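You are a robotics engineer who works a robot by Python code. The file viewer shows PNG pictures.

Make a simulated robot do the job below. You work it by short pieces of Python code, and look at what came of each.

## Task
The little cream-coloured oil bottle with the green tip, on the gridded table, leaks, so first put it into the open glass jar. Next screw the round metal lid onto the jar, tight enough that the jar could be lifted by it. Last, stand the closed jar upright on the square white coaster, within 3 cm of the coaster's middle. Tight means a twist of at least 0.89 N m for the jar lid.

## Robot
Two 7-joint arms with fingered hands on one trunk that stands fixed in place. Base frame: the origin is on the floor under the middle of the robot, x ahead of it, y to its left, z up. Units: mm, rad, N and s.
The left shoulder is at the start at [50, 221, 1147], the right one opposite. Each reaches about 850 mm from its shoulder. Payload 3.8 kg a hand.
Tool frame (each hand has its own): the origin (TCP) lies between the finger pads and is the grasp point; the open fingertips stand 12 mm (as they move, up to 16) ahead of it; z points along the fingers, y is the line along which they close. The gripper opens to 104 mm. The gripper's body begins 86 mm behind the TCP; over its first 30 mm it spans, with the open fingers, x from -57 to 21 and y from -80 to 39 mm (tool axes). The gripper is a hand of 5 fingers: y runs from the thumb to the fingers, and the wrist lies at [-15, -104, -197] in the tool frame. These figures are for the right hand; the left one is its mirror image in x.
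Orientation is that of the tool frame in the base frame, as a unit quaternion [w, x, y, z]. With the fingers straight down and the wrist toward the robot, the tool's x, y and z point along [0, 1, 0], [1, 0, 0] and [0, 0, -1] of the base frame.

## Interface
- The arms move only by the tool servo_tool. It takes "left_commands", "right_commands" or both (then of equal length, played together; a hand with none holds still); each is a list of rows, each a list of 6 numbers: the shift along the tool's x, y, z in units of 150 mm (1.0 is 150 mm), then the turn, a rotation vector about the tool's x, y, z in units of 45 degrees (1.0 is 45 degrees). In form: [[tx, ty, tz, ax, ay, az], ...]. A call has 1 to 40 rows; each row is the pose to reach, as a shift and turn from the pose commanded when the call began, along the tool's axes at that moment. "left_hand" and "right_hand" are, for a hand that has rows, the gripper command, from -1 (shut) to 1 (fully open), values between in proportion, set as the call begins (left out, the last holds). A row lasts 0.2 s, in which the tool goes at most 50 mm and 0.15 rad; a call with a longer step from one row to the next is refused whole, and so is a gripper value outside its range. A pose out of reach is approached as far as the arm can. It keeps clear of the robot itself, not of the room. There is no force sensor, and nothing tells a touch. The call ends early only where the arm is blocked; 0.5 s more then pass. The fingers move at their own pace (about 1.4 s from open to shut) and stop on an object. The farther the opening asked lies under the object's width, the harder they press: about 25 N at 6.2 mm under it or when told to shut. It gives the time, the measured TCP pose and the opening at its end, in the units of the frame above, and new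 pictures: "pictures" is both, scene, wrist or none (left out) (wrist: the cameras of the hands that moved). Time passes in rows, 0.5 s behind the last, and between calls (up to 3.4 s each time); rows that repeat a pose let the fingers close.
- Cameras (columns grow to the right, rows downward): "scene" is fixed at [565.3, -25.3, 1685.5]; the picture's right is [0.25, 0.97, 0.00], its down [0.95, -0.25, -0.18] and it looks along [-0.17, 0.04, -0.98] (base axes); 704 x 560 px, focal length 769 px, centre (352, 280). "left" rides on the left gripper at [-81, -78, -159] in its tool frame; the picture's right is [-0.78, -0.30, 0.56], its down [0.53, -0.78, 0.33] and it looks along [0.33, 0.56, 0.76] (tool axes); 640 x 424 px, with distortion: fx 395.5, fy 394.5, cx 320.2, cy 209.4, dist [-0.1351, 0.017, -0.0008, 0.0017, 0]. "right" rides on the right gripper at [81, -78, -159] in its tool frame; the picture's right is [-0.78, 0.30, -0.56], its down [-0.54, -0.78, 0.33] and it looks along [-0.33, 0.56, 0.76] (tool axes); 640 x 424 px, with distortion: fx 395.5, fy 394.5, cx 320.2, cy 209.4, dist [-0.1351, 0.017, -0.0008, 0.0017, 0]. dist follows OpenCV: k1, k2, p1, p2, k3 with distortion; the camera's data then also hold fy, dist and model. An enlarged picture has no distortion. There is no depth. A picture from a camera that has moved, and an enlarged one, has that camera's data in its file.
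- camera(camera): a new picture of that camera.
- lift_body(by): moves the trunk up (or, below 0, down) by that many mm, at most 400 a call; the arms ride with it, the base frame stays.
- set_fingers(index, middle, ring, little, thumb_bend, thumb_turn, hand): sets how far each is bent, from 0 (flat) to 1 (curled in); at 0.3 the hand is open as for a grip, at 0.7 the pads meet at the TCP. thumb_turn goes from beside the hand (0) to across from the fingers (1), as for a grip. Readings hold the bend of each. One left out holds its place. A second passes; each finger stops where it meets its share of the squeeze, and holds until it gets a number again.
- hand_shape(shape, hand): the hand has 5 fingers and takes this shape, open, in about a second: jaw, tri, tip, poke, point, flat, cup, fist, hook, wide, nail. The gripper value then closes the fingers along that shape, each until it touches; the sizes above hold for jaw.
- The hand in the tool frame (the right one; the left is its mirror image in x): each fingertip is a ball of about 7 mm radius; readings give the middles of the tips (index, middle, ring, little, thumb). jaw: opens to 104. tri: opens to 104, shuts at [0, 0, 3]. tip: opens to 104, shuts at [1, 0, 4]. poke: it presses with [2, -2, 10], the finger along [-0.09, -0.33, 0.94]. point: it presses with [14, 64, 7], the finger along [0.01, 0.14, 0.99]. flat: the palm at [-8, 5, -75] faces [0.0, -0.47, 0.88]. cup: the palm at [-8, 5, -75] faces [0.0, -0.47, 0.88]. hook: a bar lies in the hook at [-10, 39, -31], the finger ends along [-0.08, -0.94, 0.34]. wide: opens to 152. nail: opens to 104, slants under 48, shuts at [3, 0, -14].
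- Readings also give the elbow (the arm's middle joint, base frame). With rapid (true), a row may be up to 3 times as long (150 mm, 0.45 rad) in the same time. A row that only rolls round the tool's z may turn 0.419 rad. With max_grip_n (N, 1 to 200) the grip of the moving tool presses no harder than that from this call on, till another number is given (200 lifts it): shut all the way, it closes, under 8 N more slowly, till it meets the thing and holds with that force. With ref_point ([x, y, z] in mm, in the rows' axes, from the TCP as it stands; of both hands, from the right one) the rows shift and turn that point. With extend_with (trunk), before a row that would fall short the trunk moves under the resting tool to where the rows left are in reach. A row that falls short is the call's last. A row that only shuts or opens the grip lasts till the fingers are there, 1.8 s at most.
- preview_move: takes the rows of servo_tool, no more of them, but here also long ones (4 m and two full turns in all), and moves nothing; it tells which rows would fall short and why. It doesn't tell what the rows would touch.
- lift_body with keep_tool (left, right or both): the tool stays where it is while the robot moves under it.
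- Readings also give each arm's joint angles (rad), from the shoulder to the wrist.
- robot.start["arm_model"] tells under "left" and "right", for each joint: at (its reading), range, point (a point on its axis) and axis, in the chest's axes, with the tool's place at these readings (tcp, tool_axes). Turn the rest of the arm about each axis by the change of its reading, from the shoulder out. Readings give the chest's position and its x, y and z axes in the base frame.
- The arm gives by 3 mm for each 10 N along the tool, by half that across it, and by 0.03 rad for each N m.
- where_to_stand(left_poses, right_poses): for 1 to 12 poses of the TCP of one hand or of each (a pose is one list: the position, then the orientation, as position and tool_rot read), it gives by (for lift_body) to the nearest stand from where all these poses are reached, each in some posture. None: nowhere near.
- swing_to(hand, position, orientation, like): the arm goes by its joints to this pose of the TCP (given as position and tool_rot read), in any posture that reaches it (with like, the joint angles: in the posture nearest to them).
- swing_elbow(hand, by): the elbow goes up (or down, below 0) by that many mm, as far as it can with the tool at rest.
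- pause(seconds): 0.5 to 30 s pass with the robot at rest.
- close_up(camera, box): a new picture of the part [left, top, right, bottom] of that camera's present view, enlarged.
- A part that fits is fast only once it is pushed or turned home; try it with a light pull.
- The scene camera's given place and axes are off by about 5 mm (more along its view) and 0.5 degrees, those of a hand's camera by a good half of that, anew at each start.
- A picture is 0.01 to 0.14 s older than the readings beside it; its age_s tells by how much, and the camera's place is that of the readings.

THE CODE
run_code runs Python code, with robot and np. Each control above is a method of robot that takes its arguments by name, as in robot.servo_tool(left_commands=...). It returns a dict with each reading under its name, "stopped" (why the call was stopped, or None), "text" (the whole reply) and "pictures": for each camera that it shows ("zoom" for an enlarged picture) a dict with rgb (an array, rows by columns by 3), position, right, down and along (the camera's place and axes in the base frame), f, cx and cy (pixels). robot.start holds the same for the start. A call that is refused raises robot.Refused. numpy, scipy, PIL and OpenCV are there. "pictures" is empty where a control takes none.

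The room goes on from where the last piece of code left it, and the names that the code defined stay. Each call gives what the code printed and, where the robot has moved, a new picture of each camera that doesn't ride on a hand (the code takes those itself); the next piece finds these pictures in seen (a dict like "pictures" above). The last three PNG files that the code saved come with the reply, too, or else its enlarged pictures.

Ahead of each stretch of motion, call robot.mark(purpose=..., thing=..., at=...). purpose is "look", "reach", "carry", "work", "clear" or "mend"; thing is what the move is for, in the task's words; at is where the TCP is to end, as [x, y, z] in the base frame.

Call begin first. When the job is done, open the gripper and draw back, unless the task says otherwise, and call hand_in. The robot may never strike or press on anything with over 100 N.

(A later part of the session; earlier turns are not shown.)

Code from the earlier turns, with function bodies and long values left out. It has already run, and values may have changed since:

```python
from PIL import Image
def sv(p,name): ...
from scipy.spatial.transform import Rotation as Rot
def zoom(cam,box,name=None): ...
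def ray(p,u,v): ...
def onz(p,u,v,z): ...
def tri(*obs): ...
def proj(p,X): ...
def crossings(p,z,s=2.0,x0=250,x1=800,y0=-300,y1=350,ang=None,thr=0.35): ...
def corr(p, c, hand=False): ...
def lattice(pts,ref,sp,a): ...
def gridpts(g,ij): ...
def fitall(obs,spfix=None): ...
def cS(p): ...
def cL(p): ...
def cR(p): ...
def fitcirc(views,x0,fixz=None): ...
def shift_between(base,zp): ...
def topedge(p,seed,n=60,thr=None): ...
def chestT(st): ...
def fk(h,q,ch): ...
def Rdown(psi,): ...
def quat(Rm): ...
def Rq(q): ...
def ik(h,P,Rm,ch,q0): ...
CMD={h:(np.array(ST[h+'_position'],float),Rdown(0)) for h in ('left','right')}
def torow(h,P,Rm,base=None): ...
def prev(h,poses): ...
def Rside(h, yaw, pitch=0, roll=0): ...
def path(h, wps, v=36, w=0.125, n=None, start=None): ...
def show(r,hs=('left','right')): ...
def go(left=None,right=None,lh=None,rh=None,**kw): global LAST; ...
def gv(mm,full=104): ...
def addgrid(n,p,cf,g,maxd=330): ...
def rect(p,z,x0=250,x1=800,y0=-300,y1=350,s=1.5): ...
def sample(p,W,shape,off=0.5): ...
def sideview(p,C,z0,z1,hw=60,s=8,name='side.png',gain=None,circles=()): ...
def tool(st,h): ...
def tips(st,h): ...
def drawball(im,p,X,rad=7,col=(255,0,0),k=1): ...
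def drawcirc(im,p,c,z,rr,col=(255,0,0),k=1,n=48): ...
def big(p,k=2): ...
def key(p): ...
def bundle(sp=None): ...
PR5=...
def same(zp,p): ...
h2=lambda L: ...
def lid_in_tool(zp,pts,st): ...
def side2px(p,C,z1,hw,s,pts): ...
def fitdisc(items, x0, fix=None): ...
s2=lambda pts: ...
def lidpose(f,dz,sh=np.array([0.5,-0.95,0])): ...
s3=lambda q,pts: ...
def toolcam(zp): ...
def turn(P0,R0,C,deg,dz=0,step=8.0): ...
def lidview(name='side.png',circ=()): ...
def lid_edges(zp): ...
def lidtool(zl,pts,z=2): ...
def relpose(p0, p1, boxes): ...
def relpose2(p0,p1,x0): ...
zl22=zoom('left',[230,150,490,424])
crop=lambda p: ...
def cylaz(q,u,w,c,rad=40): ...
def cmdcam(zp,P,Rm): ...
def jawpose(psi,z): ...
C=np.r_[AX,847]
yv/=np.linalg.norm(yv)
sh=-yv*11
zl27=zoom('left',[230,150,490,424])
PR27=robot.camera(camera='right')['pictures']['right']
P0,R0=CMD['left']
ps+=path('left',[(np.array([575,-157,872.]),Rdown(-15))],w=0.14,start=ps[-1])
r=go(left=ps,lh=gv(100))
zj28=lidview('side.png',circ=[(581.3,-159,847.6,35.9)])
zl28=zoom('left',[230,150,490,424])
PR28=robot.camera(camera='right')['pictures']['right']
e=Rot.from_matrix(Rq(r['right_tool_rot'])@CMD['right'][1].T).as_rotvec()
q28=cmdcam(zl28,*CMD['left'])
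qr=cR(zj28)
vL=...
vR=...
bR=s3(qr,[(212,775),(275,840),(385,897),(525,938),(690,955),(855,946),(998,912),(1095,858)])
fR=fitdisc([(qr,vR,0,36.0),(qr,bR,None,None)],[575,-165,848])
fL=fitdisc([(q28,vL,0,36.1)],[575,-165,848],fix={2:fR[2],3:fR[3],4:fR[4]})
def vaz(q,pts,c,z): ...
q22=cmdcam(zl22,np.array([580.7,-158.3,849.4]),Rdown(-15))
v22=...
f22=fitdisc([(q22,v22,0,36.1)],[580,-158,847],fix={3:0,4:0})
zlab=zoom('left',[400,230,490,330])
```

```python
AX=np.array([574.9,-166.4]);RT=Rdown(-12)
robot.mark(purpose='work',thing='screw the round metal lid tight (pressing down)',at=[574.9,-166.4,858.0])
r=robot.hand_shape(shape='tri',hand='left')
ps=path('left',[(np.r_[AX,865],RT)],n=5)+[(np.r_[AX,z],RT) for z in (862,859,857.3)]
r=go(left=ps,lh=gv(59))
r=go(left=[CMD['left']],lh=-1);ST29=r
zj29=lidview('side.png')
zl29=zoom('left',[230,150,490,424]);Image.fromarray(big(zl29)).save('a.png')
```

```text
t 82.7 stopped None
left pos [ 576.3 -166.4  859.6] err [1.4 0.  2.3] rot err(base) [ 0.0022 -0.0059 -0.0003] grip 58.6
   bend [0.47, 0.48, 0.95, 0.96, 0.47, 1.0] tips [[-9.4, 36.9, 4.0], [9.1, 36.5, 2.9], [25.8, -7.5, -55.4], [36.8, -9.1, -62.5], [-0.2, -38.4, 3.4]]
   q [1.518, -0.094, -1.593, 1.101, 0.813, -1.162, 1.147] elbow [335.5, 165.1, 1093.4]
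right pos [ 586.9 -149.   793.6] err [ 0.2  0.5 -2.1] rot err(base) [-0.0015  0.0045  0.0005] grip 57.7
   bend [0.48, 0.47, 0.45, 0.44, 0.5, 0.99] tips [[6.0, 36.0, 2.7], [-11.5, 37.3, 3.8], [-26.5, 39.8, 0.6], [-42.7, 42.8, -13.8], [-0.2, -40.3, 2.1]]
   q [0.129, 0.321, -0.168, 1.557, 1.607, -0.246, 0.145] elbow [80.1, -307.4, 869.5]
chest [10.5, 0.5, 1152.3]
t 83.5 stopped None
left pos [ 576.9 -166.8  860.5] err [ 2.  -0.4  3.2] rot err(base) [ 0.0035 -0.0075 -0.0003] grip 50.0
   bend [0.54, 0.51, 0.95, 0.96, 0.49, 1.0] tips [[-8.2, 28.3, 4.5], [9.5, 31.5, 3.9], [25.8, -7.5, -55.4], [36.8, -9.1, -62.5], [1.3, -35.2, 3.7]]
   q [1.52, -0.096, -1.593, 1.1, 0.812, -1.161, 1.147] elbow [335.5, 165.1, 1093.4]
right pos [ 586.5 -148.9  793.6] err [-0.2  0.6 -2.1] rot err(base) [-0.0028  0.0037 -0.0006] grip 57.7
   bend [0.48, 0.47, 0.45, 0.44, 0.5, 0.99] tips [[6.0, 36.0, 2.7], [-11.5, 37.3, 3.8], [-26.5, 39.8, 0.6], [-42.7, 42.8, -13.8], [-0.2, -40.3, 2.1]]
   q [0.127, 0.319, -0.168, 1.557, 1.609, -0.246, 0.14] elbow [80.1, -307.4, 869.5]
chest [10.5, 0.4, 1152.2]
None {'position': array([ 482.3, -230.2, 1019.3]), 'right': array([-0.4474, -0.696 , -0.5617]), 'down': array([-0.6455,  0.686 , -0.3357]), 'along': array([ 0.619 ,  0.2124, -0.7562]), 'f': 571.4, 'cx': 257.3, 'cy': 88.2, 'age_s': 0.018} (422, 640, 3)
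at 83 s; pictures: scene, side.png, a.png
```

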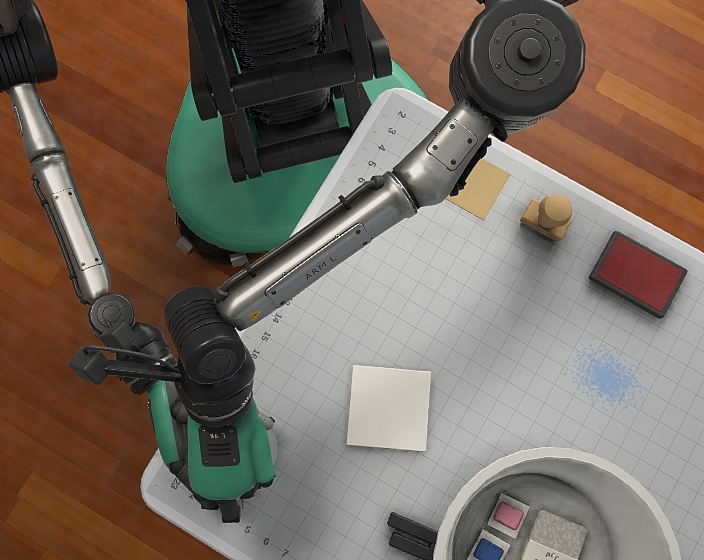

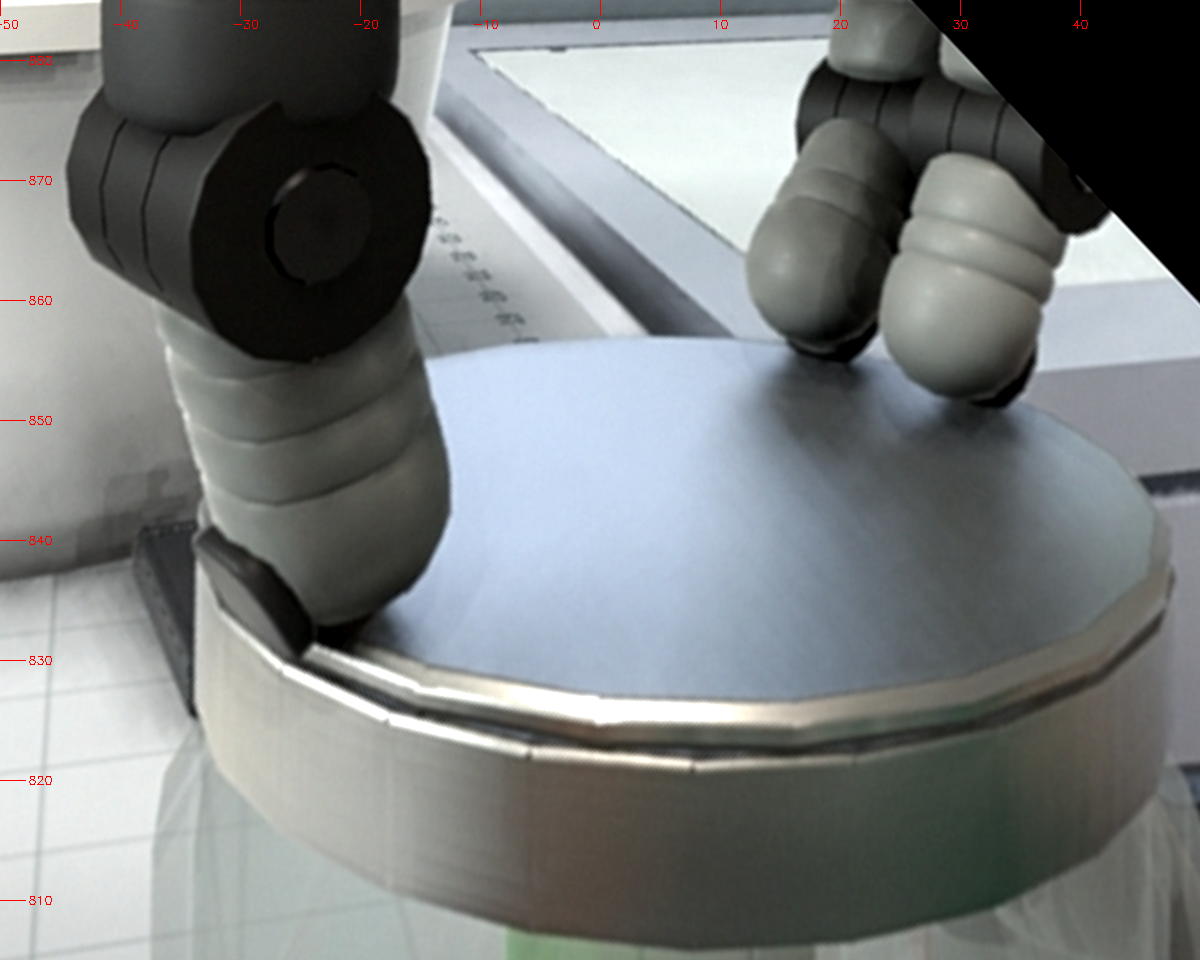

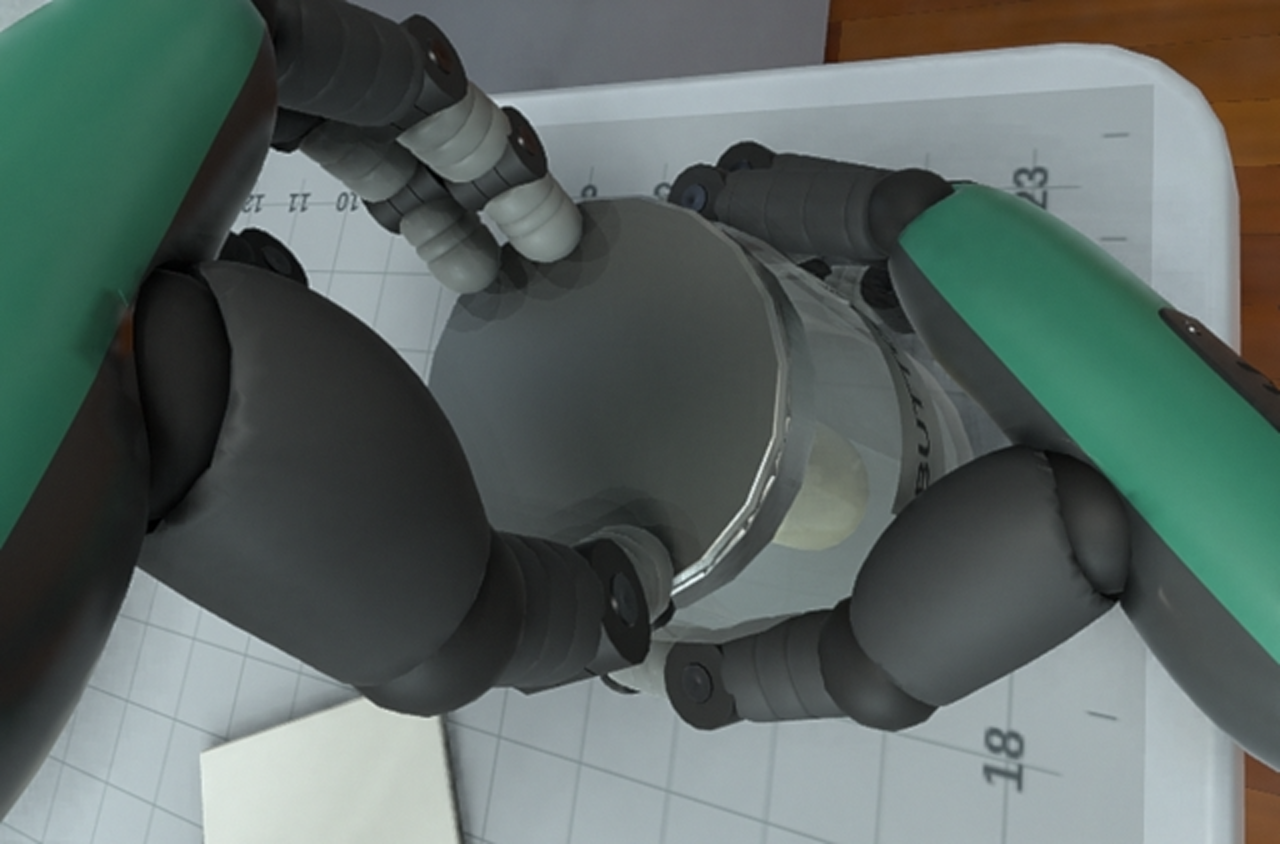

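```python
r=go(left=[(np.r_[AX,z],RT) for z in (856.5,855,853,851,849,847.5,846.5)]);ST30=r
zj30=lidview('side.png')
zl30=zoom('left',[230,150,490,424]);Image.fromarray(big(zl30)).save('a.png')
```

```text
t 85.4 stopped None
left pos [ 580.2 -168.1  861.4] err [ 5.3 -1.7 14.9] rot err(base) [-0.0129 -0.0285  0.0041] grip 29.0
   bend [0.6, 0.7, 0.95, 0.96, 0.5, 1.0] tips [[-9.5, 17.7, 4.8], [8.8, 4.6, 3.9], [25.8, -7.5, -55.4], [36.8, -9.1, -62.5], [0.6, -39.7, 2.9]]
   q [1.511, -0.091, -1.593, 1.105, 0.782, -1.143, 1.168] elbow [332.5, 165.9, 1088.6]
right pos [ 585.3 -148.5  794.2] err [-1.4  1.  -1.5] rot err(base) [-0.0044 -0.0022 -0.002 ] grip 57.9
   bend [0.49, 0.48, 0.45, 0.44, 0.5, 1.0] tips [[4.2, 35.0, 3.4], [-11.3, 37.1, 2.0], [-28.6, 39.6, -0.2], [-42.7, 42.8, -13.8], [-1.0, -40.3, 2.1]]
   q [0.126, 0.314, -0.164, 1.557, 1.614, -0.246, 0.129] elbow [73.5, -306.3, 867.8]
chest [8.5, 1.0, 1153.1]
None {'position': array([ 483. , -228.1, 1018.9]), 'right': array([-0.4313, -0.7083, -0.5588]), 'down': array([-0.6414,  0.6763, -0.3623]), 'along': array([ 0.6345,  0.202 , -0.746 ]), 'f': 571.4, 'cx': 257.3, 'cy': 88.2, 'age_s': 0.041} (422, 640, 3)
at 85 s; pictures: scene, side.png, a.png
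```

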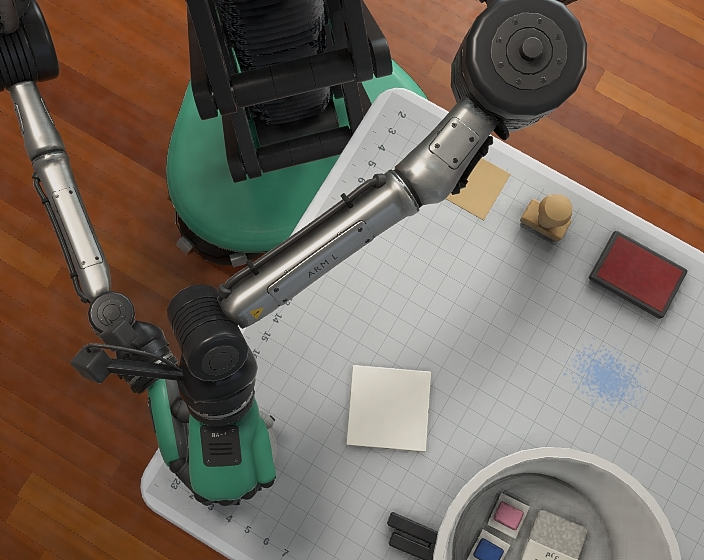

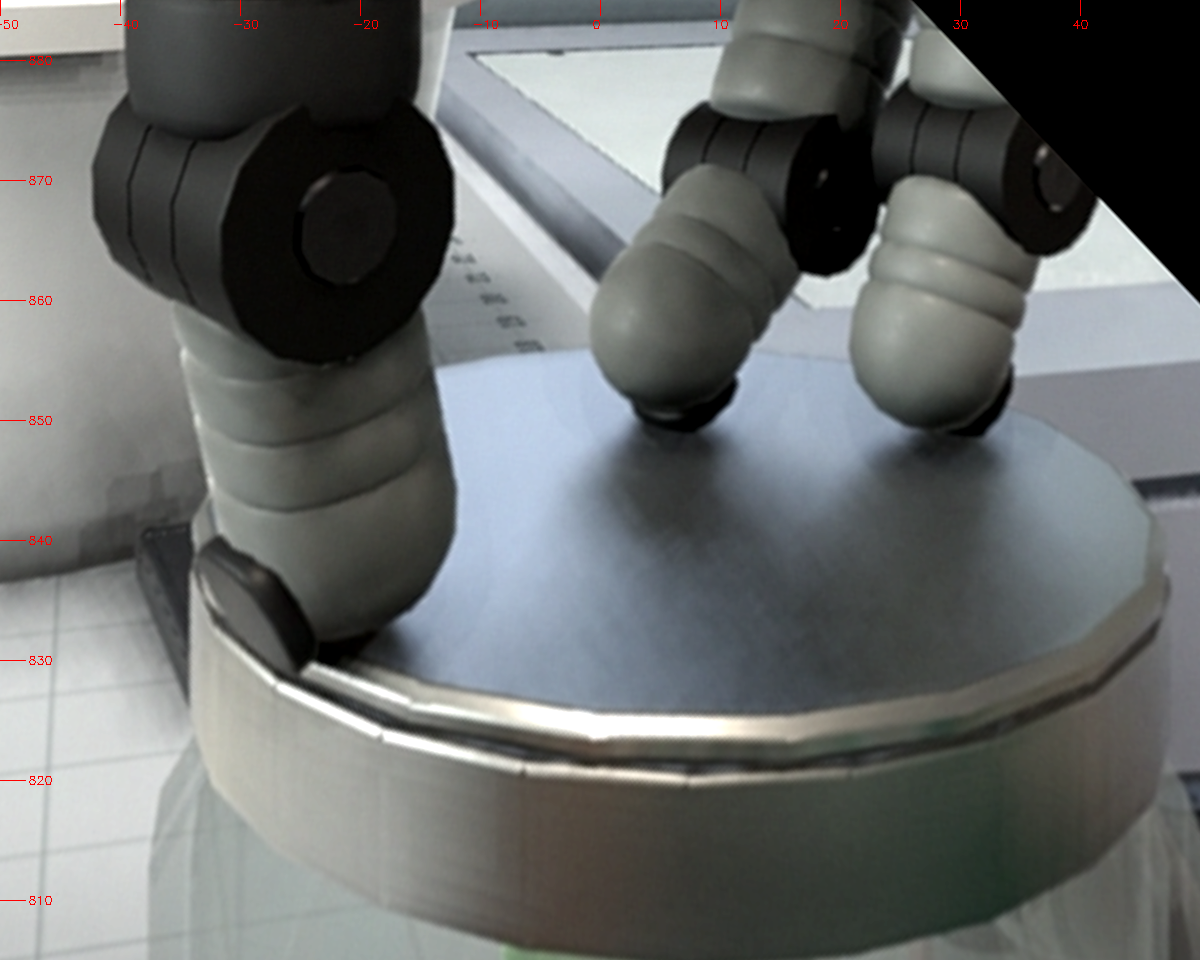

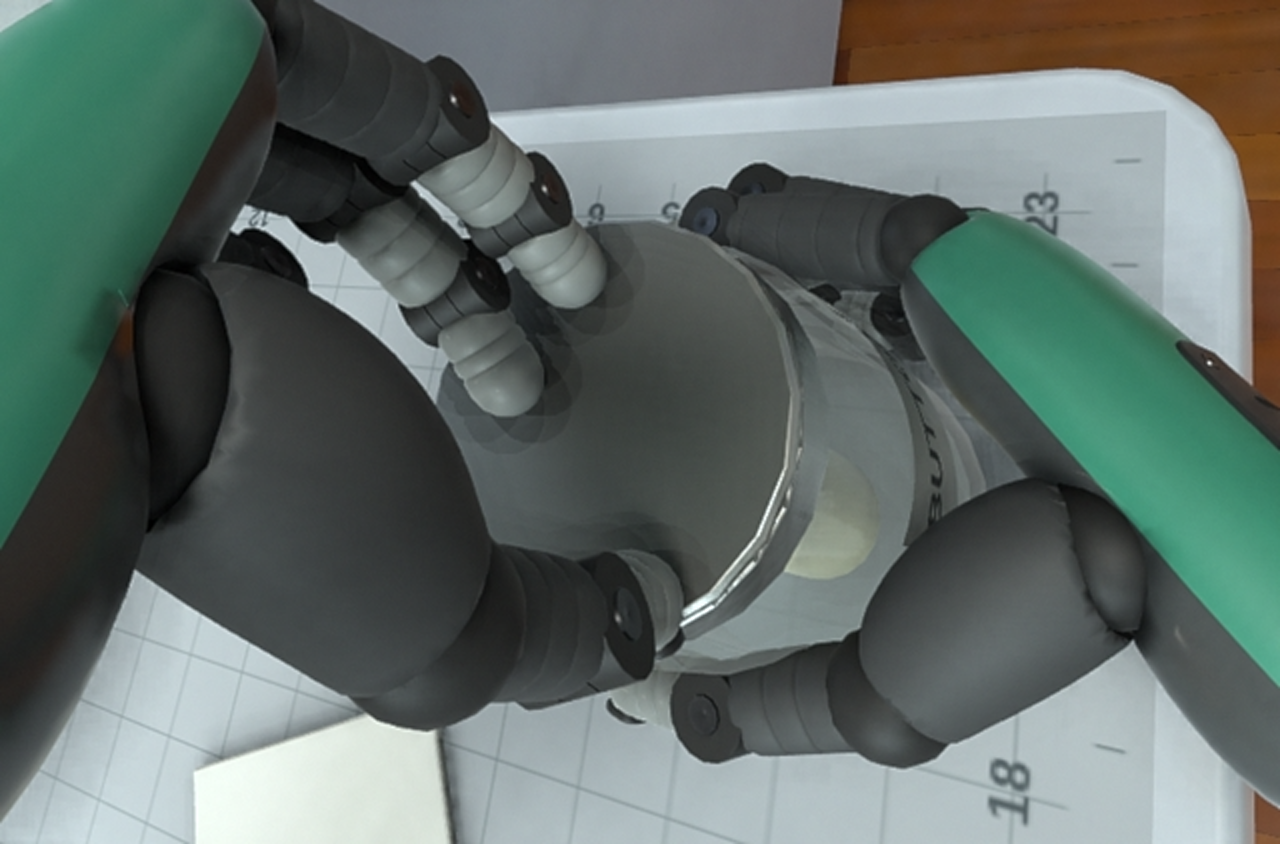

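```python
robot.mark(purpose='mend',thing='hold on the round metal lid',at=[575.0,-166.4,856.0])
r=go(left=[(np.r_[AX,z],RT) for z in (851,857,862,864,864,864)],lh=gv(63.5))
r=go(left=[(np.r_[AX,z],RT) for z in (861,857.5,854.5,852)]);ST31=r
zj31=lidview('side.png')
zl31=zoom('left',[230,150,490,424]);Image.fromarray(big(zl31)).save('a.png')
```

```text
t 86.9 stopped None
left pos [ 574.5 -166.7  862.8] err [-0.4 -0.3 -1.2] rot err(base) [ 0.0016  0.0013 -0.0003] grip 64.0
   bend [0.46, 0.45, 0.95, 0.96, 0.45, 0.99] tips [[-8.7, 38.3, 4.1], [8.5, 38.8, 4.0], [25.8, -7.5, -55.4], [36.8, -9.1, -62.5], [-0.4, -39.6, 3.0]]
   q [1.518, -0.091, -1.58, 1.114, 0.813, -1.176, 1.141] elbow [332.1, 166.6, 1092.2]
right pos [ 588.  -148.9  795.7] err [1.3 0.6 0. ] rot err(base) [-0.0008  0.0033  0.0013] grip 58.9
   bend [0.48, 0.48, 0.46, 0.45, 0.49, 0.99] tips [[5.4, 36.0, 4.4], [-11.3, 37.1, 2.0], [-27.3, 38.9, 0.2], [-42.6, 41.9, -12.8], [1.7, -39.8, 2.1]]
   q [0.127, 0.319, -0.168, 1.559, 1.607, -0.244, 0.147] elbow [78.1, -309.1, 868.2]
chest [11.8, -0.6, 1151.9]
t 88.2 stopped None
left pos [ 575.3 -166.1  857.1] err [0.4 0.3 5.1] rot err(base) [-0.0015 -0.0141 -0.0003] grip 62.7
   bend [0.46, 0.47, 0.95, 0.96, 0.45, 0.99] tips [[-8.5, 38.1, 3.4], [9.2, 37.6, 3.7], [25.8, -7.5, -55.4], [36.8, -9.1, -62.5], [0.3, -41.1, 2.2]]
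   q [1.504, -0.094, -1.587, 1.105, 0.789, -1.161, 1.15] elbow [335.1, 164.2, 1084.9]
right pos [ 587.5 -148.6  795.5] err [ 0.8  0.9 -0.2] rot err(base) [-0.0028  0.0037 -0.0006] grip 58.5
   bend [0.48, 0.48, 0.46, 0.45, 0.5, 0.99] tips [[5.4, 36.0, 4.4], [-11.3, 37.1, 2.0], [-27.3, 38.9, 0.2], [-42.6, 41.9, -12.8], [1.7, -39.8, 2.1]]
   q [0.131, 0.321, -0.169, 1.555, 1.606, -0.246, 0.148] elbow [79.0, -307.2, 867.7]
chest [11.0, 1.2, 1152.3]
None {'position': array([ 480.2, -229.5, 1015.2]), 'right': array([-0.4437, -0.6975, -0.5626]), 'down': array([-0.6442,  0.6848, -0.3409]), 'along': array([ 0.623 ,  0.2112, -0.7533]), 'f': 571.4, 'cx': 257.3, 'cy': 88.2, 'age_s': 0.041} (422, 640, 3)
at 88 s; pictures: scene, side.png, a.png
```

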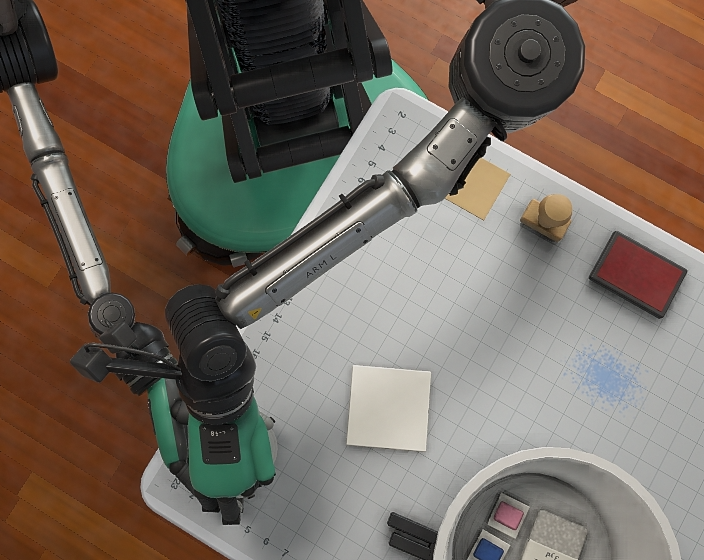

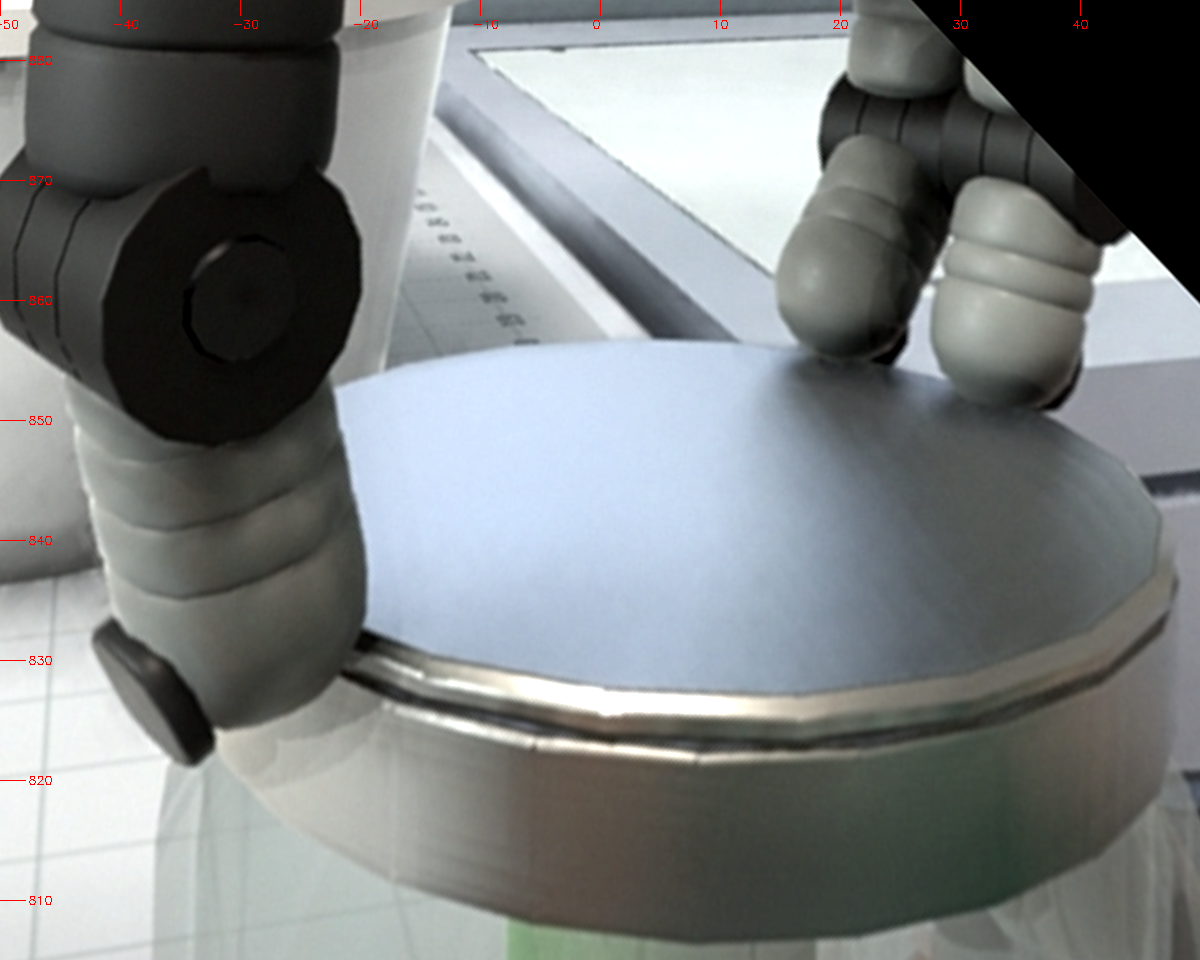

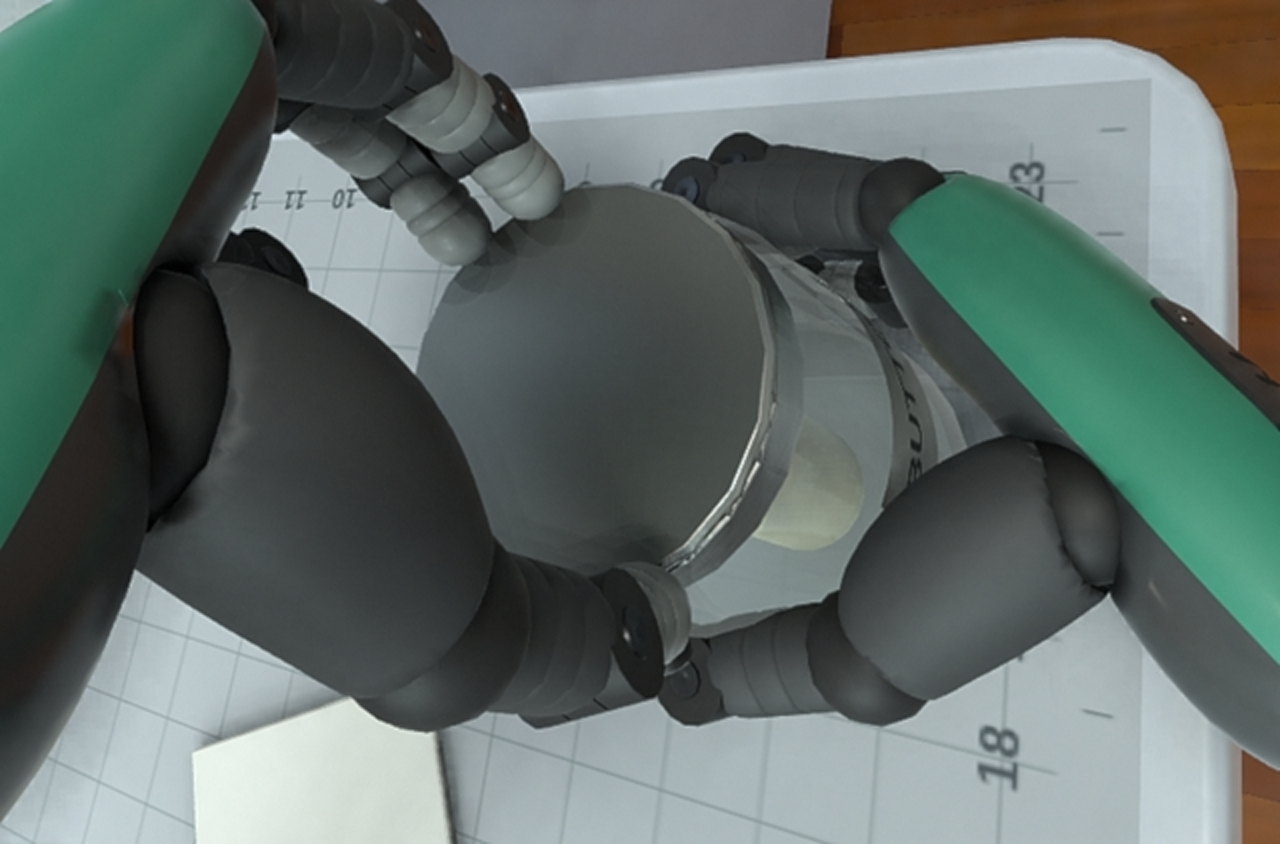

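```python
robot.mark(purpose='work',thing='screw the round metal lid tight (pressing down)',at=[575.0,-166.4,855.0])
tl=lambda a:Rot.from_rotvec(RT[:,0]*a).as_matrix()@RT
ps=[(np.r_[AX,852-8.5*f],tl(0.015*f)) for f in (0.2,0.4,0.6,0.75,0.9,1,1,1)]
ps+=turn(ps[-1][0],ps[-1][1],np.r_[AX,848],-20,0,4.0)
r=go(left=ps,lh=-1);ST32=r
zj32=lidview('side.png')
zl32=zoom('left',[230,150,490,424]);Image.fromarray(big(zl32)).save('a.png')
PR32=robot.camera(camera='right')['pictures']['right']
e=Rot.from_matrix(Rq(r['right_tool_rot'])@CMD['right'][1].T).as_rotvec()
x=relpose2(PR5,PR32,[0,0,0,e[0]+0.002,e[1],e[2]])
```

```text
t 91.6 stopped None
left pos [ 578.9 -166.6  851.4] err [ 4.  -0.2  7.9] rot err(base) [-0.009  -0.0066  0.0116] grip 65.2
   bend [0.46, 0.48, 0.97, 0.98, 0.43, 0.97] tips [[-8.5, 38.1, 3.4], [10.5, 36.1, 4.1], [25.5, -6.8, -59.2], [35.7, -8.3, -65.6], [-3.7, -43.9, 2.5]]
   q [1.499, -0.026, -1.571, 1.1, 0.963, -0.965, 0.738] elbow [333.9, 181.9, 1087.1]
right pos [ 586.6 -149.3  793.5] err [-0.1  0.2 -2.2] rot err(base) [-0.0046 -0.0059 -0.0093] grip 57.9
   bend [0.49, 0.48, 0.46, 0.45, 0.5, 1.0] tips [[6.0, 34.5, 2.5], [-11.3, 37.1, 2.0], [-28.0, 39.0, -1.5], [-42.3, 42.4, -13.6], [-0.6, -40.7, 2.1]]
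   q [0.122, 0.316, -0.166, 1.564, 1.602, -0.232, 0.141] elbow [75.6, -307.6, 865.9]
chest [10.7, 0.6, 1151.5]
None {'position': array([ 470.8, -195.6, 1012.3]), 'right': array([-0.6594, -0.5096, -0.5527]), 'down': array([-0.3879,  0.8604, -0.3305]), 'along': array([ 0.644 , -0.0035, -0.765 ]), 'f': 571.4, 'cx': 257.3, 'cy': 88.2, 'age_s': 0.035} (422, 640, 3)
shift [-0.7 -0.3 -0.1] rot [-0.0028 -0.0055 -0.0097] cost 478.1 of 5821.5
at 92 s; pictures: scene, side.png, a.png
```

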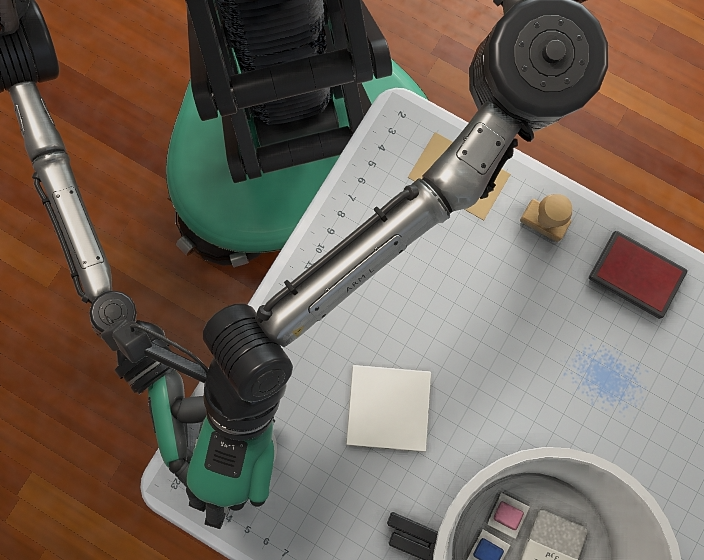

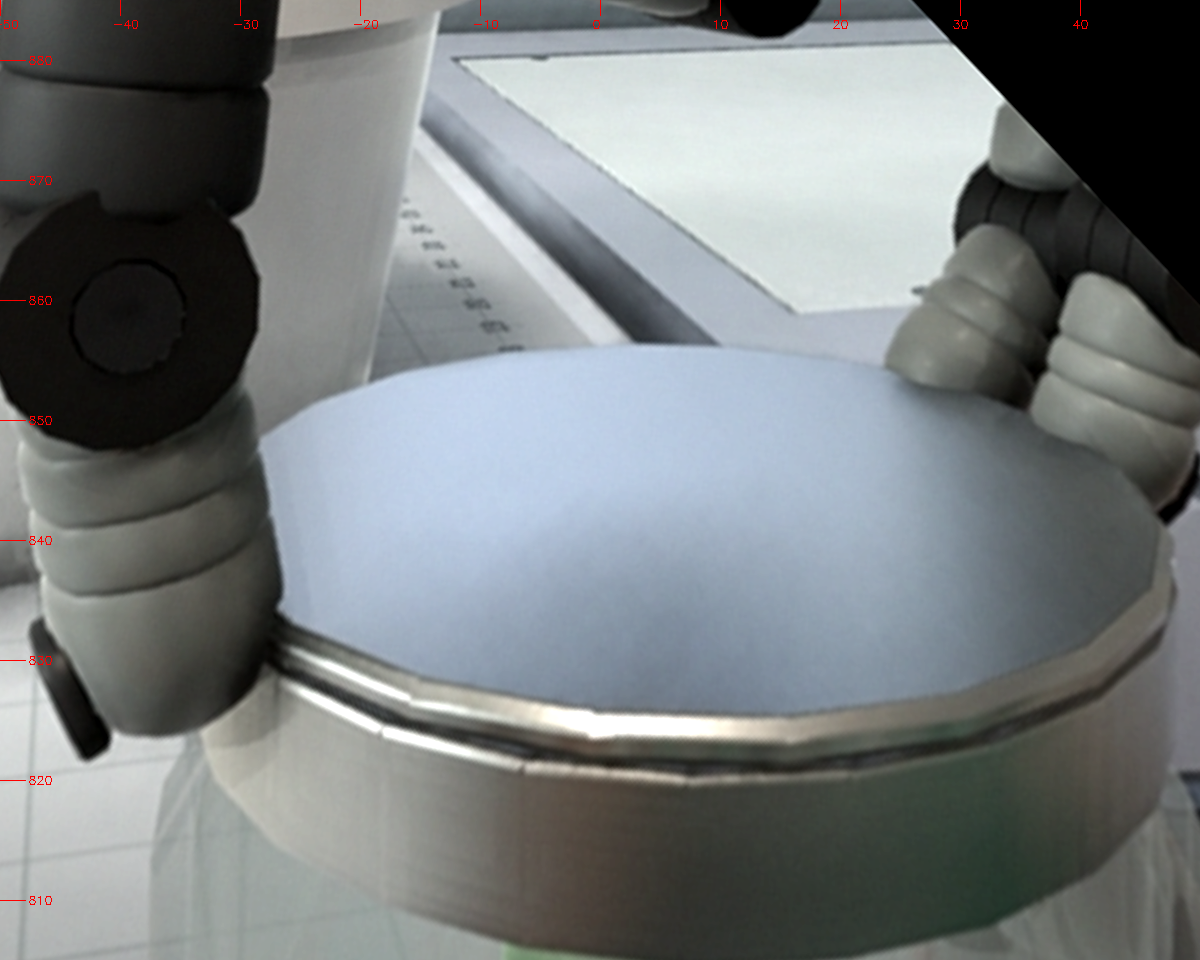

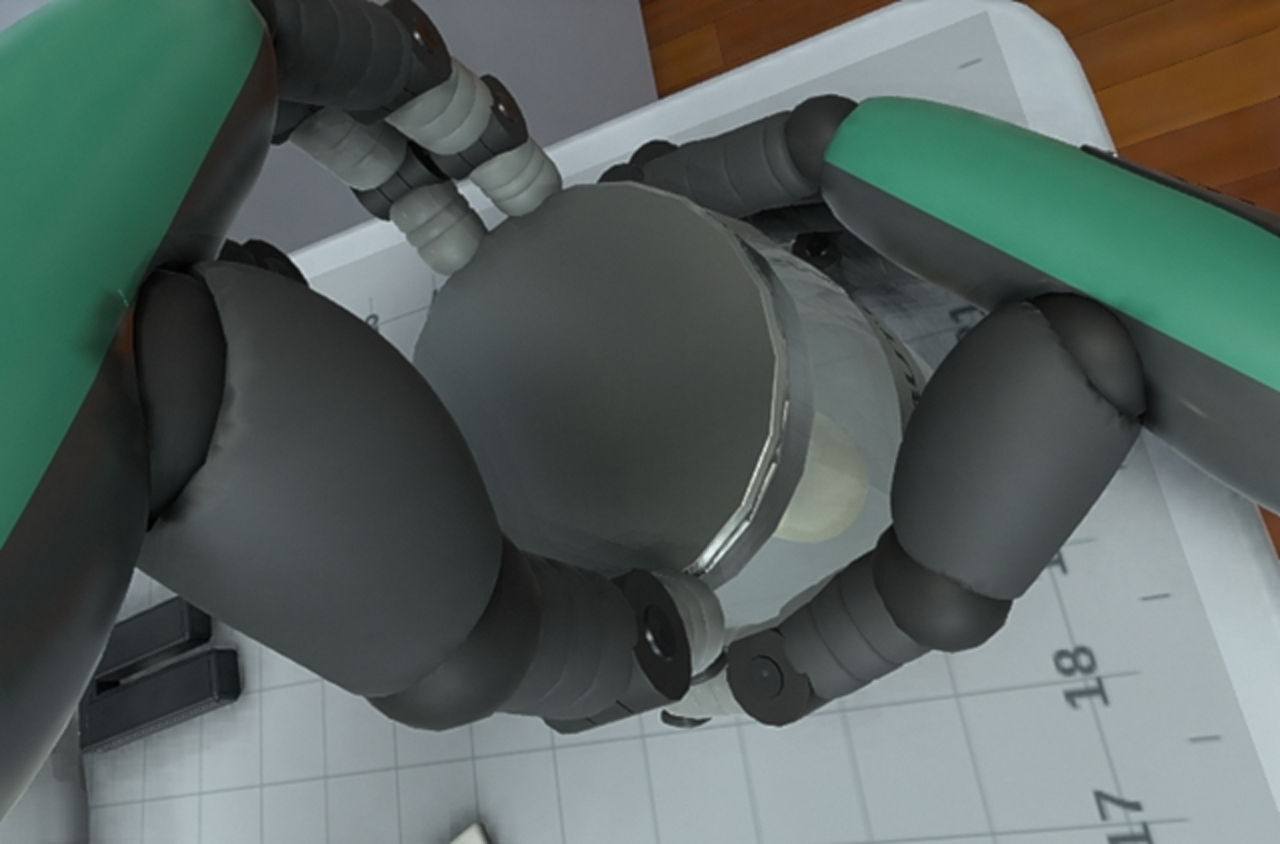

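```python
R1=Rdown(-32);P1=np.r_[AX+[1.5,-0.8],850.6]
ps=path('left',[(P1,R1)],n=4)+[(P1,R1)]*6
ps+=turn(P1,R1,np.r_[AX,848],-15,0,4.0)
r=go(left=ps);ST33=r
zj33=lidview('side.png')
zl33=zoom('left',[230,150,490,424]);Image.fromarray(big(zl33)).save('a.png')
PR33=robot.camera(camera='right')['pictures']['right']
e=Rot.from_matrix(Rq(r['right_tool_rot'])@CMD['right'][1].T).as_rotvec()
x=relpose2(PR5,PR33,[0,0,0,e[0]+0.002,e[1],e[2]])
```

```text
t 95.1 stopped None
left pos [ 580.  -166.6  853.4] err [3.9 1.  2.8] rot err(base) [ 0.0007 -0.0019  0.0354] grip 60.9
   bend [0.46, 0.5, 1.0, 1.0, 0.49, 0.95] tips [[-7.0, 37.7, 4.1], [11.1, 34.9, 3.2], [24.7, -3.1, -65.0], [37.3, -5.4, -69.8], [-10.0, -41.9, 2.6]]
   q [1.48, 0.0, -1.524, 1.068, 1.121, -0.883, 0.372] elbow [335.2, 191.0, 1081.7]
right pos [ 588.5 -151.5  794.9] err [ 1.8 -2.  -0.8] rot err(base) [-0.0053 -0.0107 -0.0306] grip 57.9
   bend [0.49, 0.48, 0.46, 0.45, 0.5, 0.99] tips [[6.0, 34.5, 2.5], [-11.3, 37.1, 2.0], [-28.3, 39.0, -0.3], [-42.3, 42.4, -13.6], [1.0, -40.4, 2.2]]
   q [0.115, 0.314, -0.169, 1.574, 1.587, -0.208, 0.154] elbow [73.1, -308.4, 868.0]
chest [11.2, 0.4, 1151.5]
None {'position': array([ 468. , -169.1, 1011. ]), 'right': array([-0.7568, -0.3395, -0.5586]), 'down': array([-0.1695,  0.9272, -0.3339]), 'along': array([ 0.6312, -0.158 , -0.7593]), 'f': 571.4, 'cx': 257.3, 'cy': 88.2, 'age_s': 0.03} (422, 640, 3)
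shift [-0.2 -2.1  0.9] rot [-0.0032 -0.011  -0.0303] cost 1240.4 of 5821.5
at 95 s; pictures: scene, side.png, a.png
```

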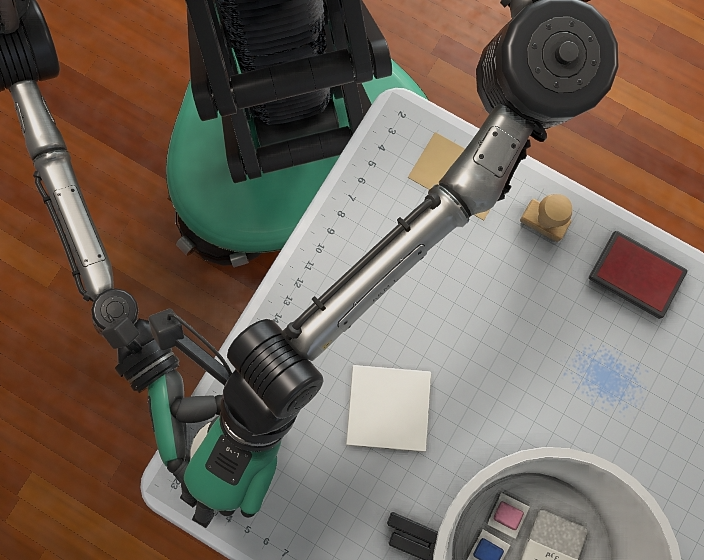

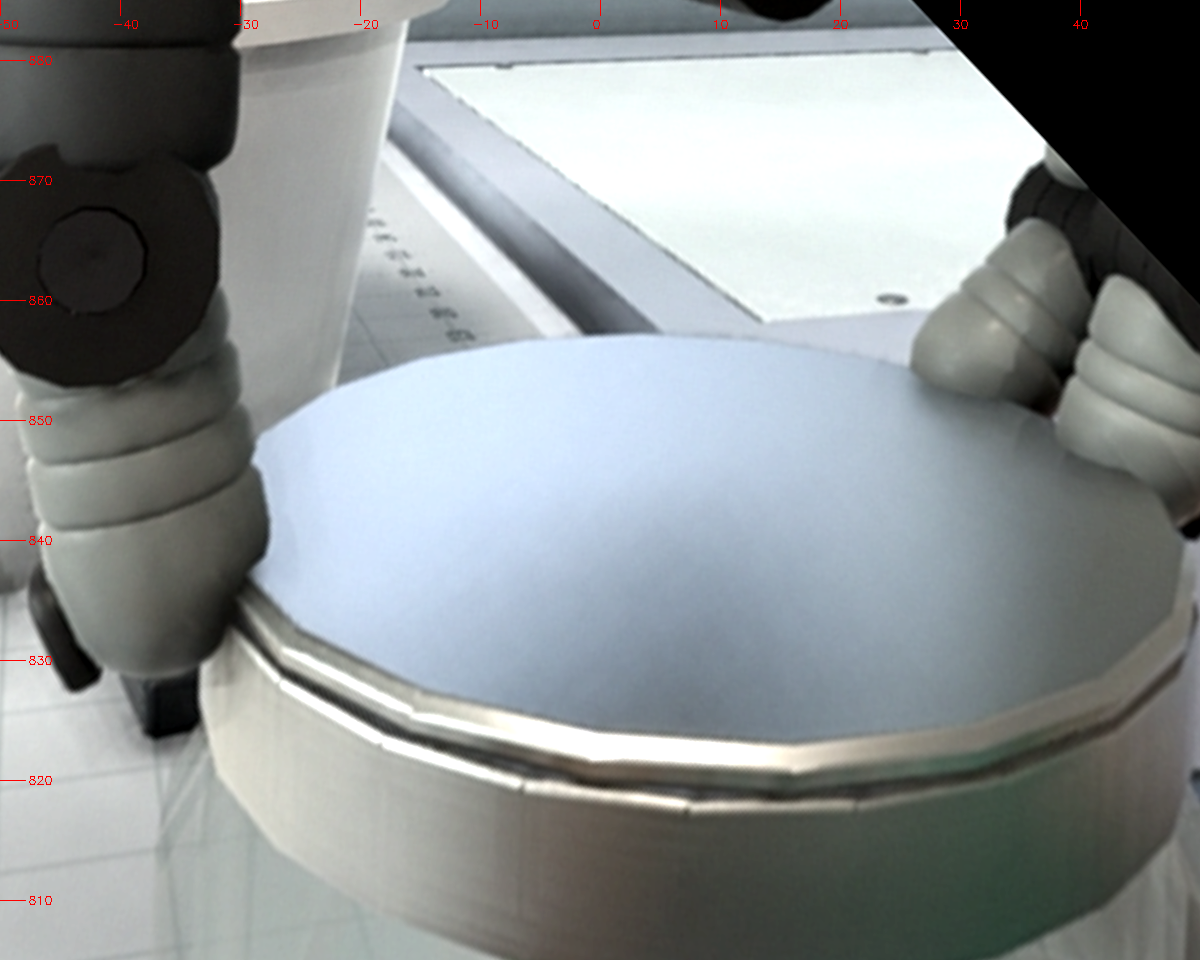

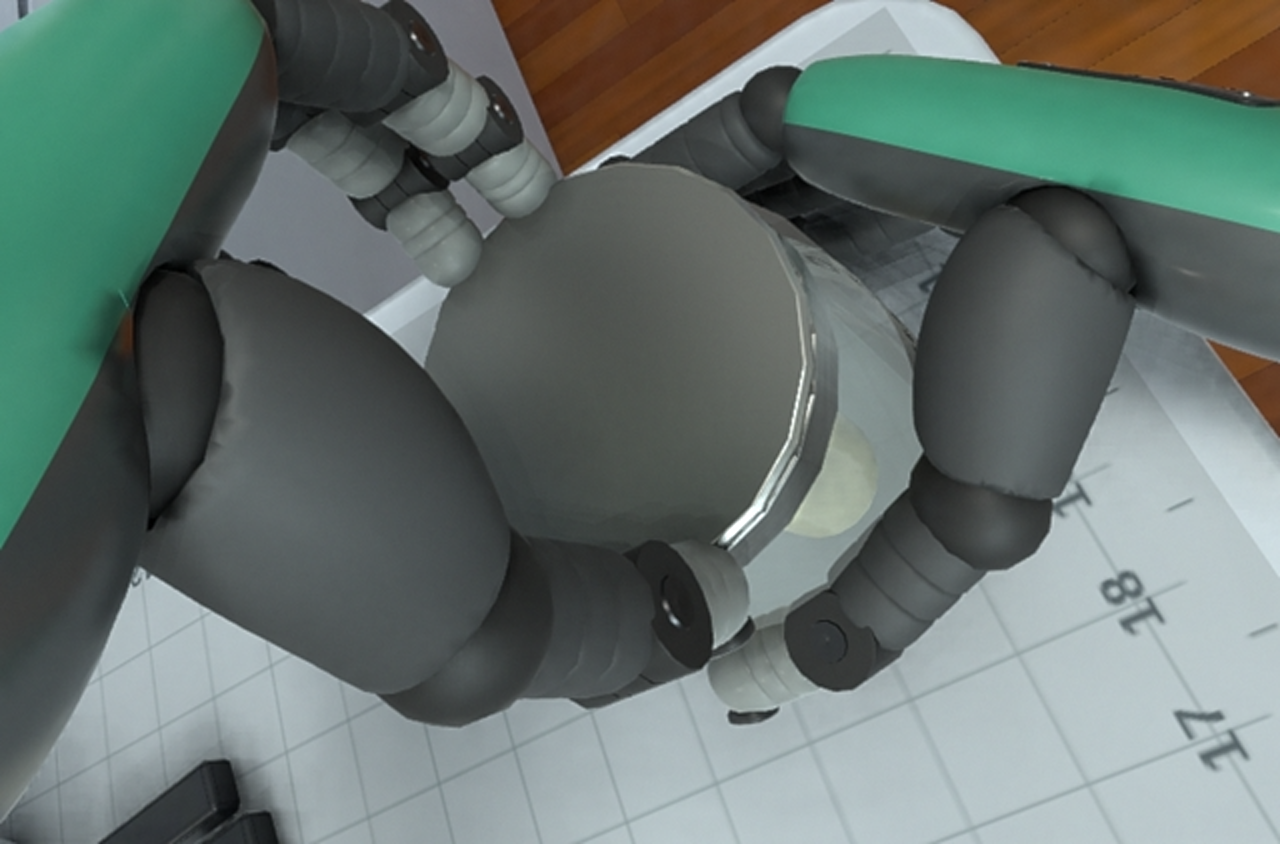

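```python
robot.mark(purpose='clear',thing='round metal lid',at=[480.0,200.0,960.0])
P0,R0=CMD['left']
ps=[(P0,R0)]+path('left',[(P0+[0,0,35],R0),(np.array([550,-80,925.]),Rdown(-38)),(np.array([480,200,960.]),Rdown(-25))],v=40)
pv=prev('left',ps)
if 'every row' in pv['text']:
    r=go(left=ps,lh=1,pictures='wrist');ST34=r
    sv(r['pictures']['left'],'left.png')
    zj34=lidview('side.png')
    zs34=zoom('scene',[150,385,310,540]);im=big(zs34);drawcirc(im,cS(zs34),[576.8,-168],848,36,k=2);Image.fromarray(im).save('b.png')
```

```text
every row is in reach
left fingertips at the last pose, as now bent (base frame): [[512.0, 178.0, 956.0], [516.0, 196.0, 957.0], [487.0, 224.0, 1025.0], [490.0, 236.0, 1030.0], [438.0, 209.0, 957.0]]
t 99.9 stopped None
left pos [478.1 198.9 961.5] err [-1.9 -1.1  1.5] rot err(base) [-0.0011  0.0017 -0.0001] grip 101.8
   bend [0.3, 0.3, 0.95, 0.96, 0.3, 0.97] tips [[-9.0, 59.5, 2.7], [8.6, 58.3, 3.8], [24.8, -6.7, -54.9], [36.1, -9.5, -62.7], [-0.7, -58.9, 1.9]]
   q [1.562, 1.279, -1.377, 2.173, 1.258, -1.065, 0.527] elbow [162.4, 493.9, 1135.2]
right pos [ 587.4 -148.5  794.7] err [ 0.7  1.  -1. ] rot err(base) [-0.0052  0.0023 -0.0004] grip 57.7
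   bend [0.48, 0.48, 0.46, 0.43, 0.5, 0.99] tips [[6.3, 35.3, 3.6], [-9.1, 35.9, 4.3], [-28.3, 39.0, -0.3], [-42.0, 43.5, -12.9], [1.0, -40.4, 2.2]]
   q [0.129, 0.323, -0.171, 1.557, 1.602, -0.243, 0.148] elbow [75.4, -307.4, 869.3]
chest [11.0, 0.6, 1153.9]
None {'position': array([ 565.3,  -25.3, 1685.5]), 'right': array([0.254 , 0.9672, 0.    ]), 'down': array([ 0.9522, -0.2501, -0.1752]), 'along': array([-0.1695,  0.0445, -0.9845]), 'f': 2779.4, 'cx': 792.8, 'cy': -379.4, 'age_s': 0.091} (560, 704, 3)
at 100 s; pictures: scene, left.png, side.png, b.png
```

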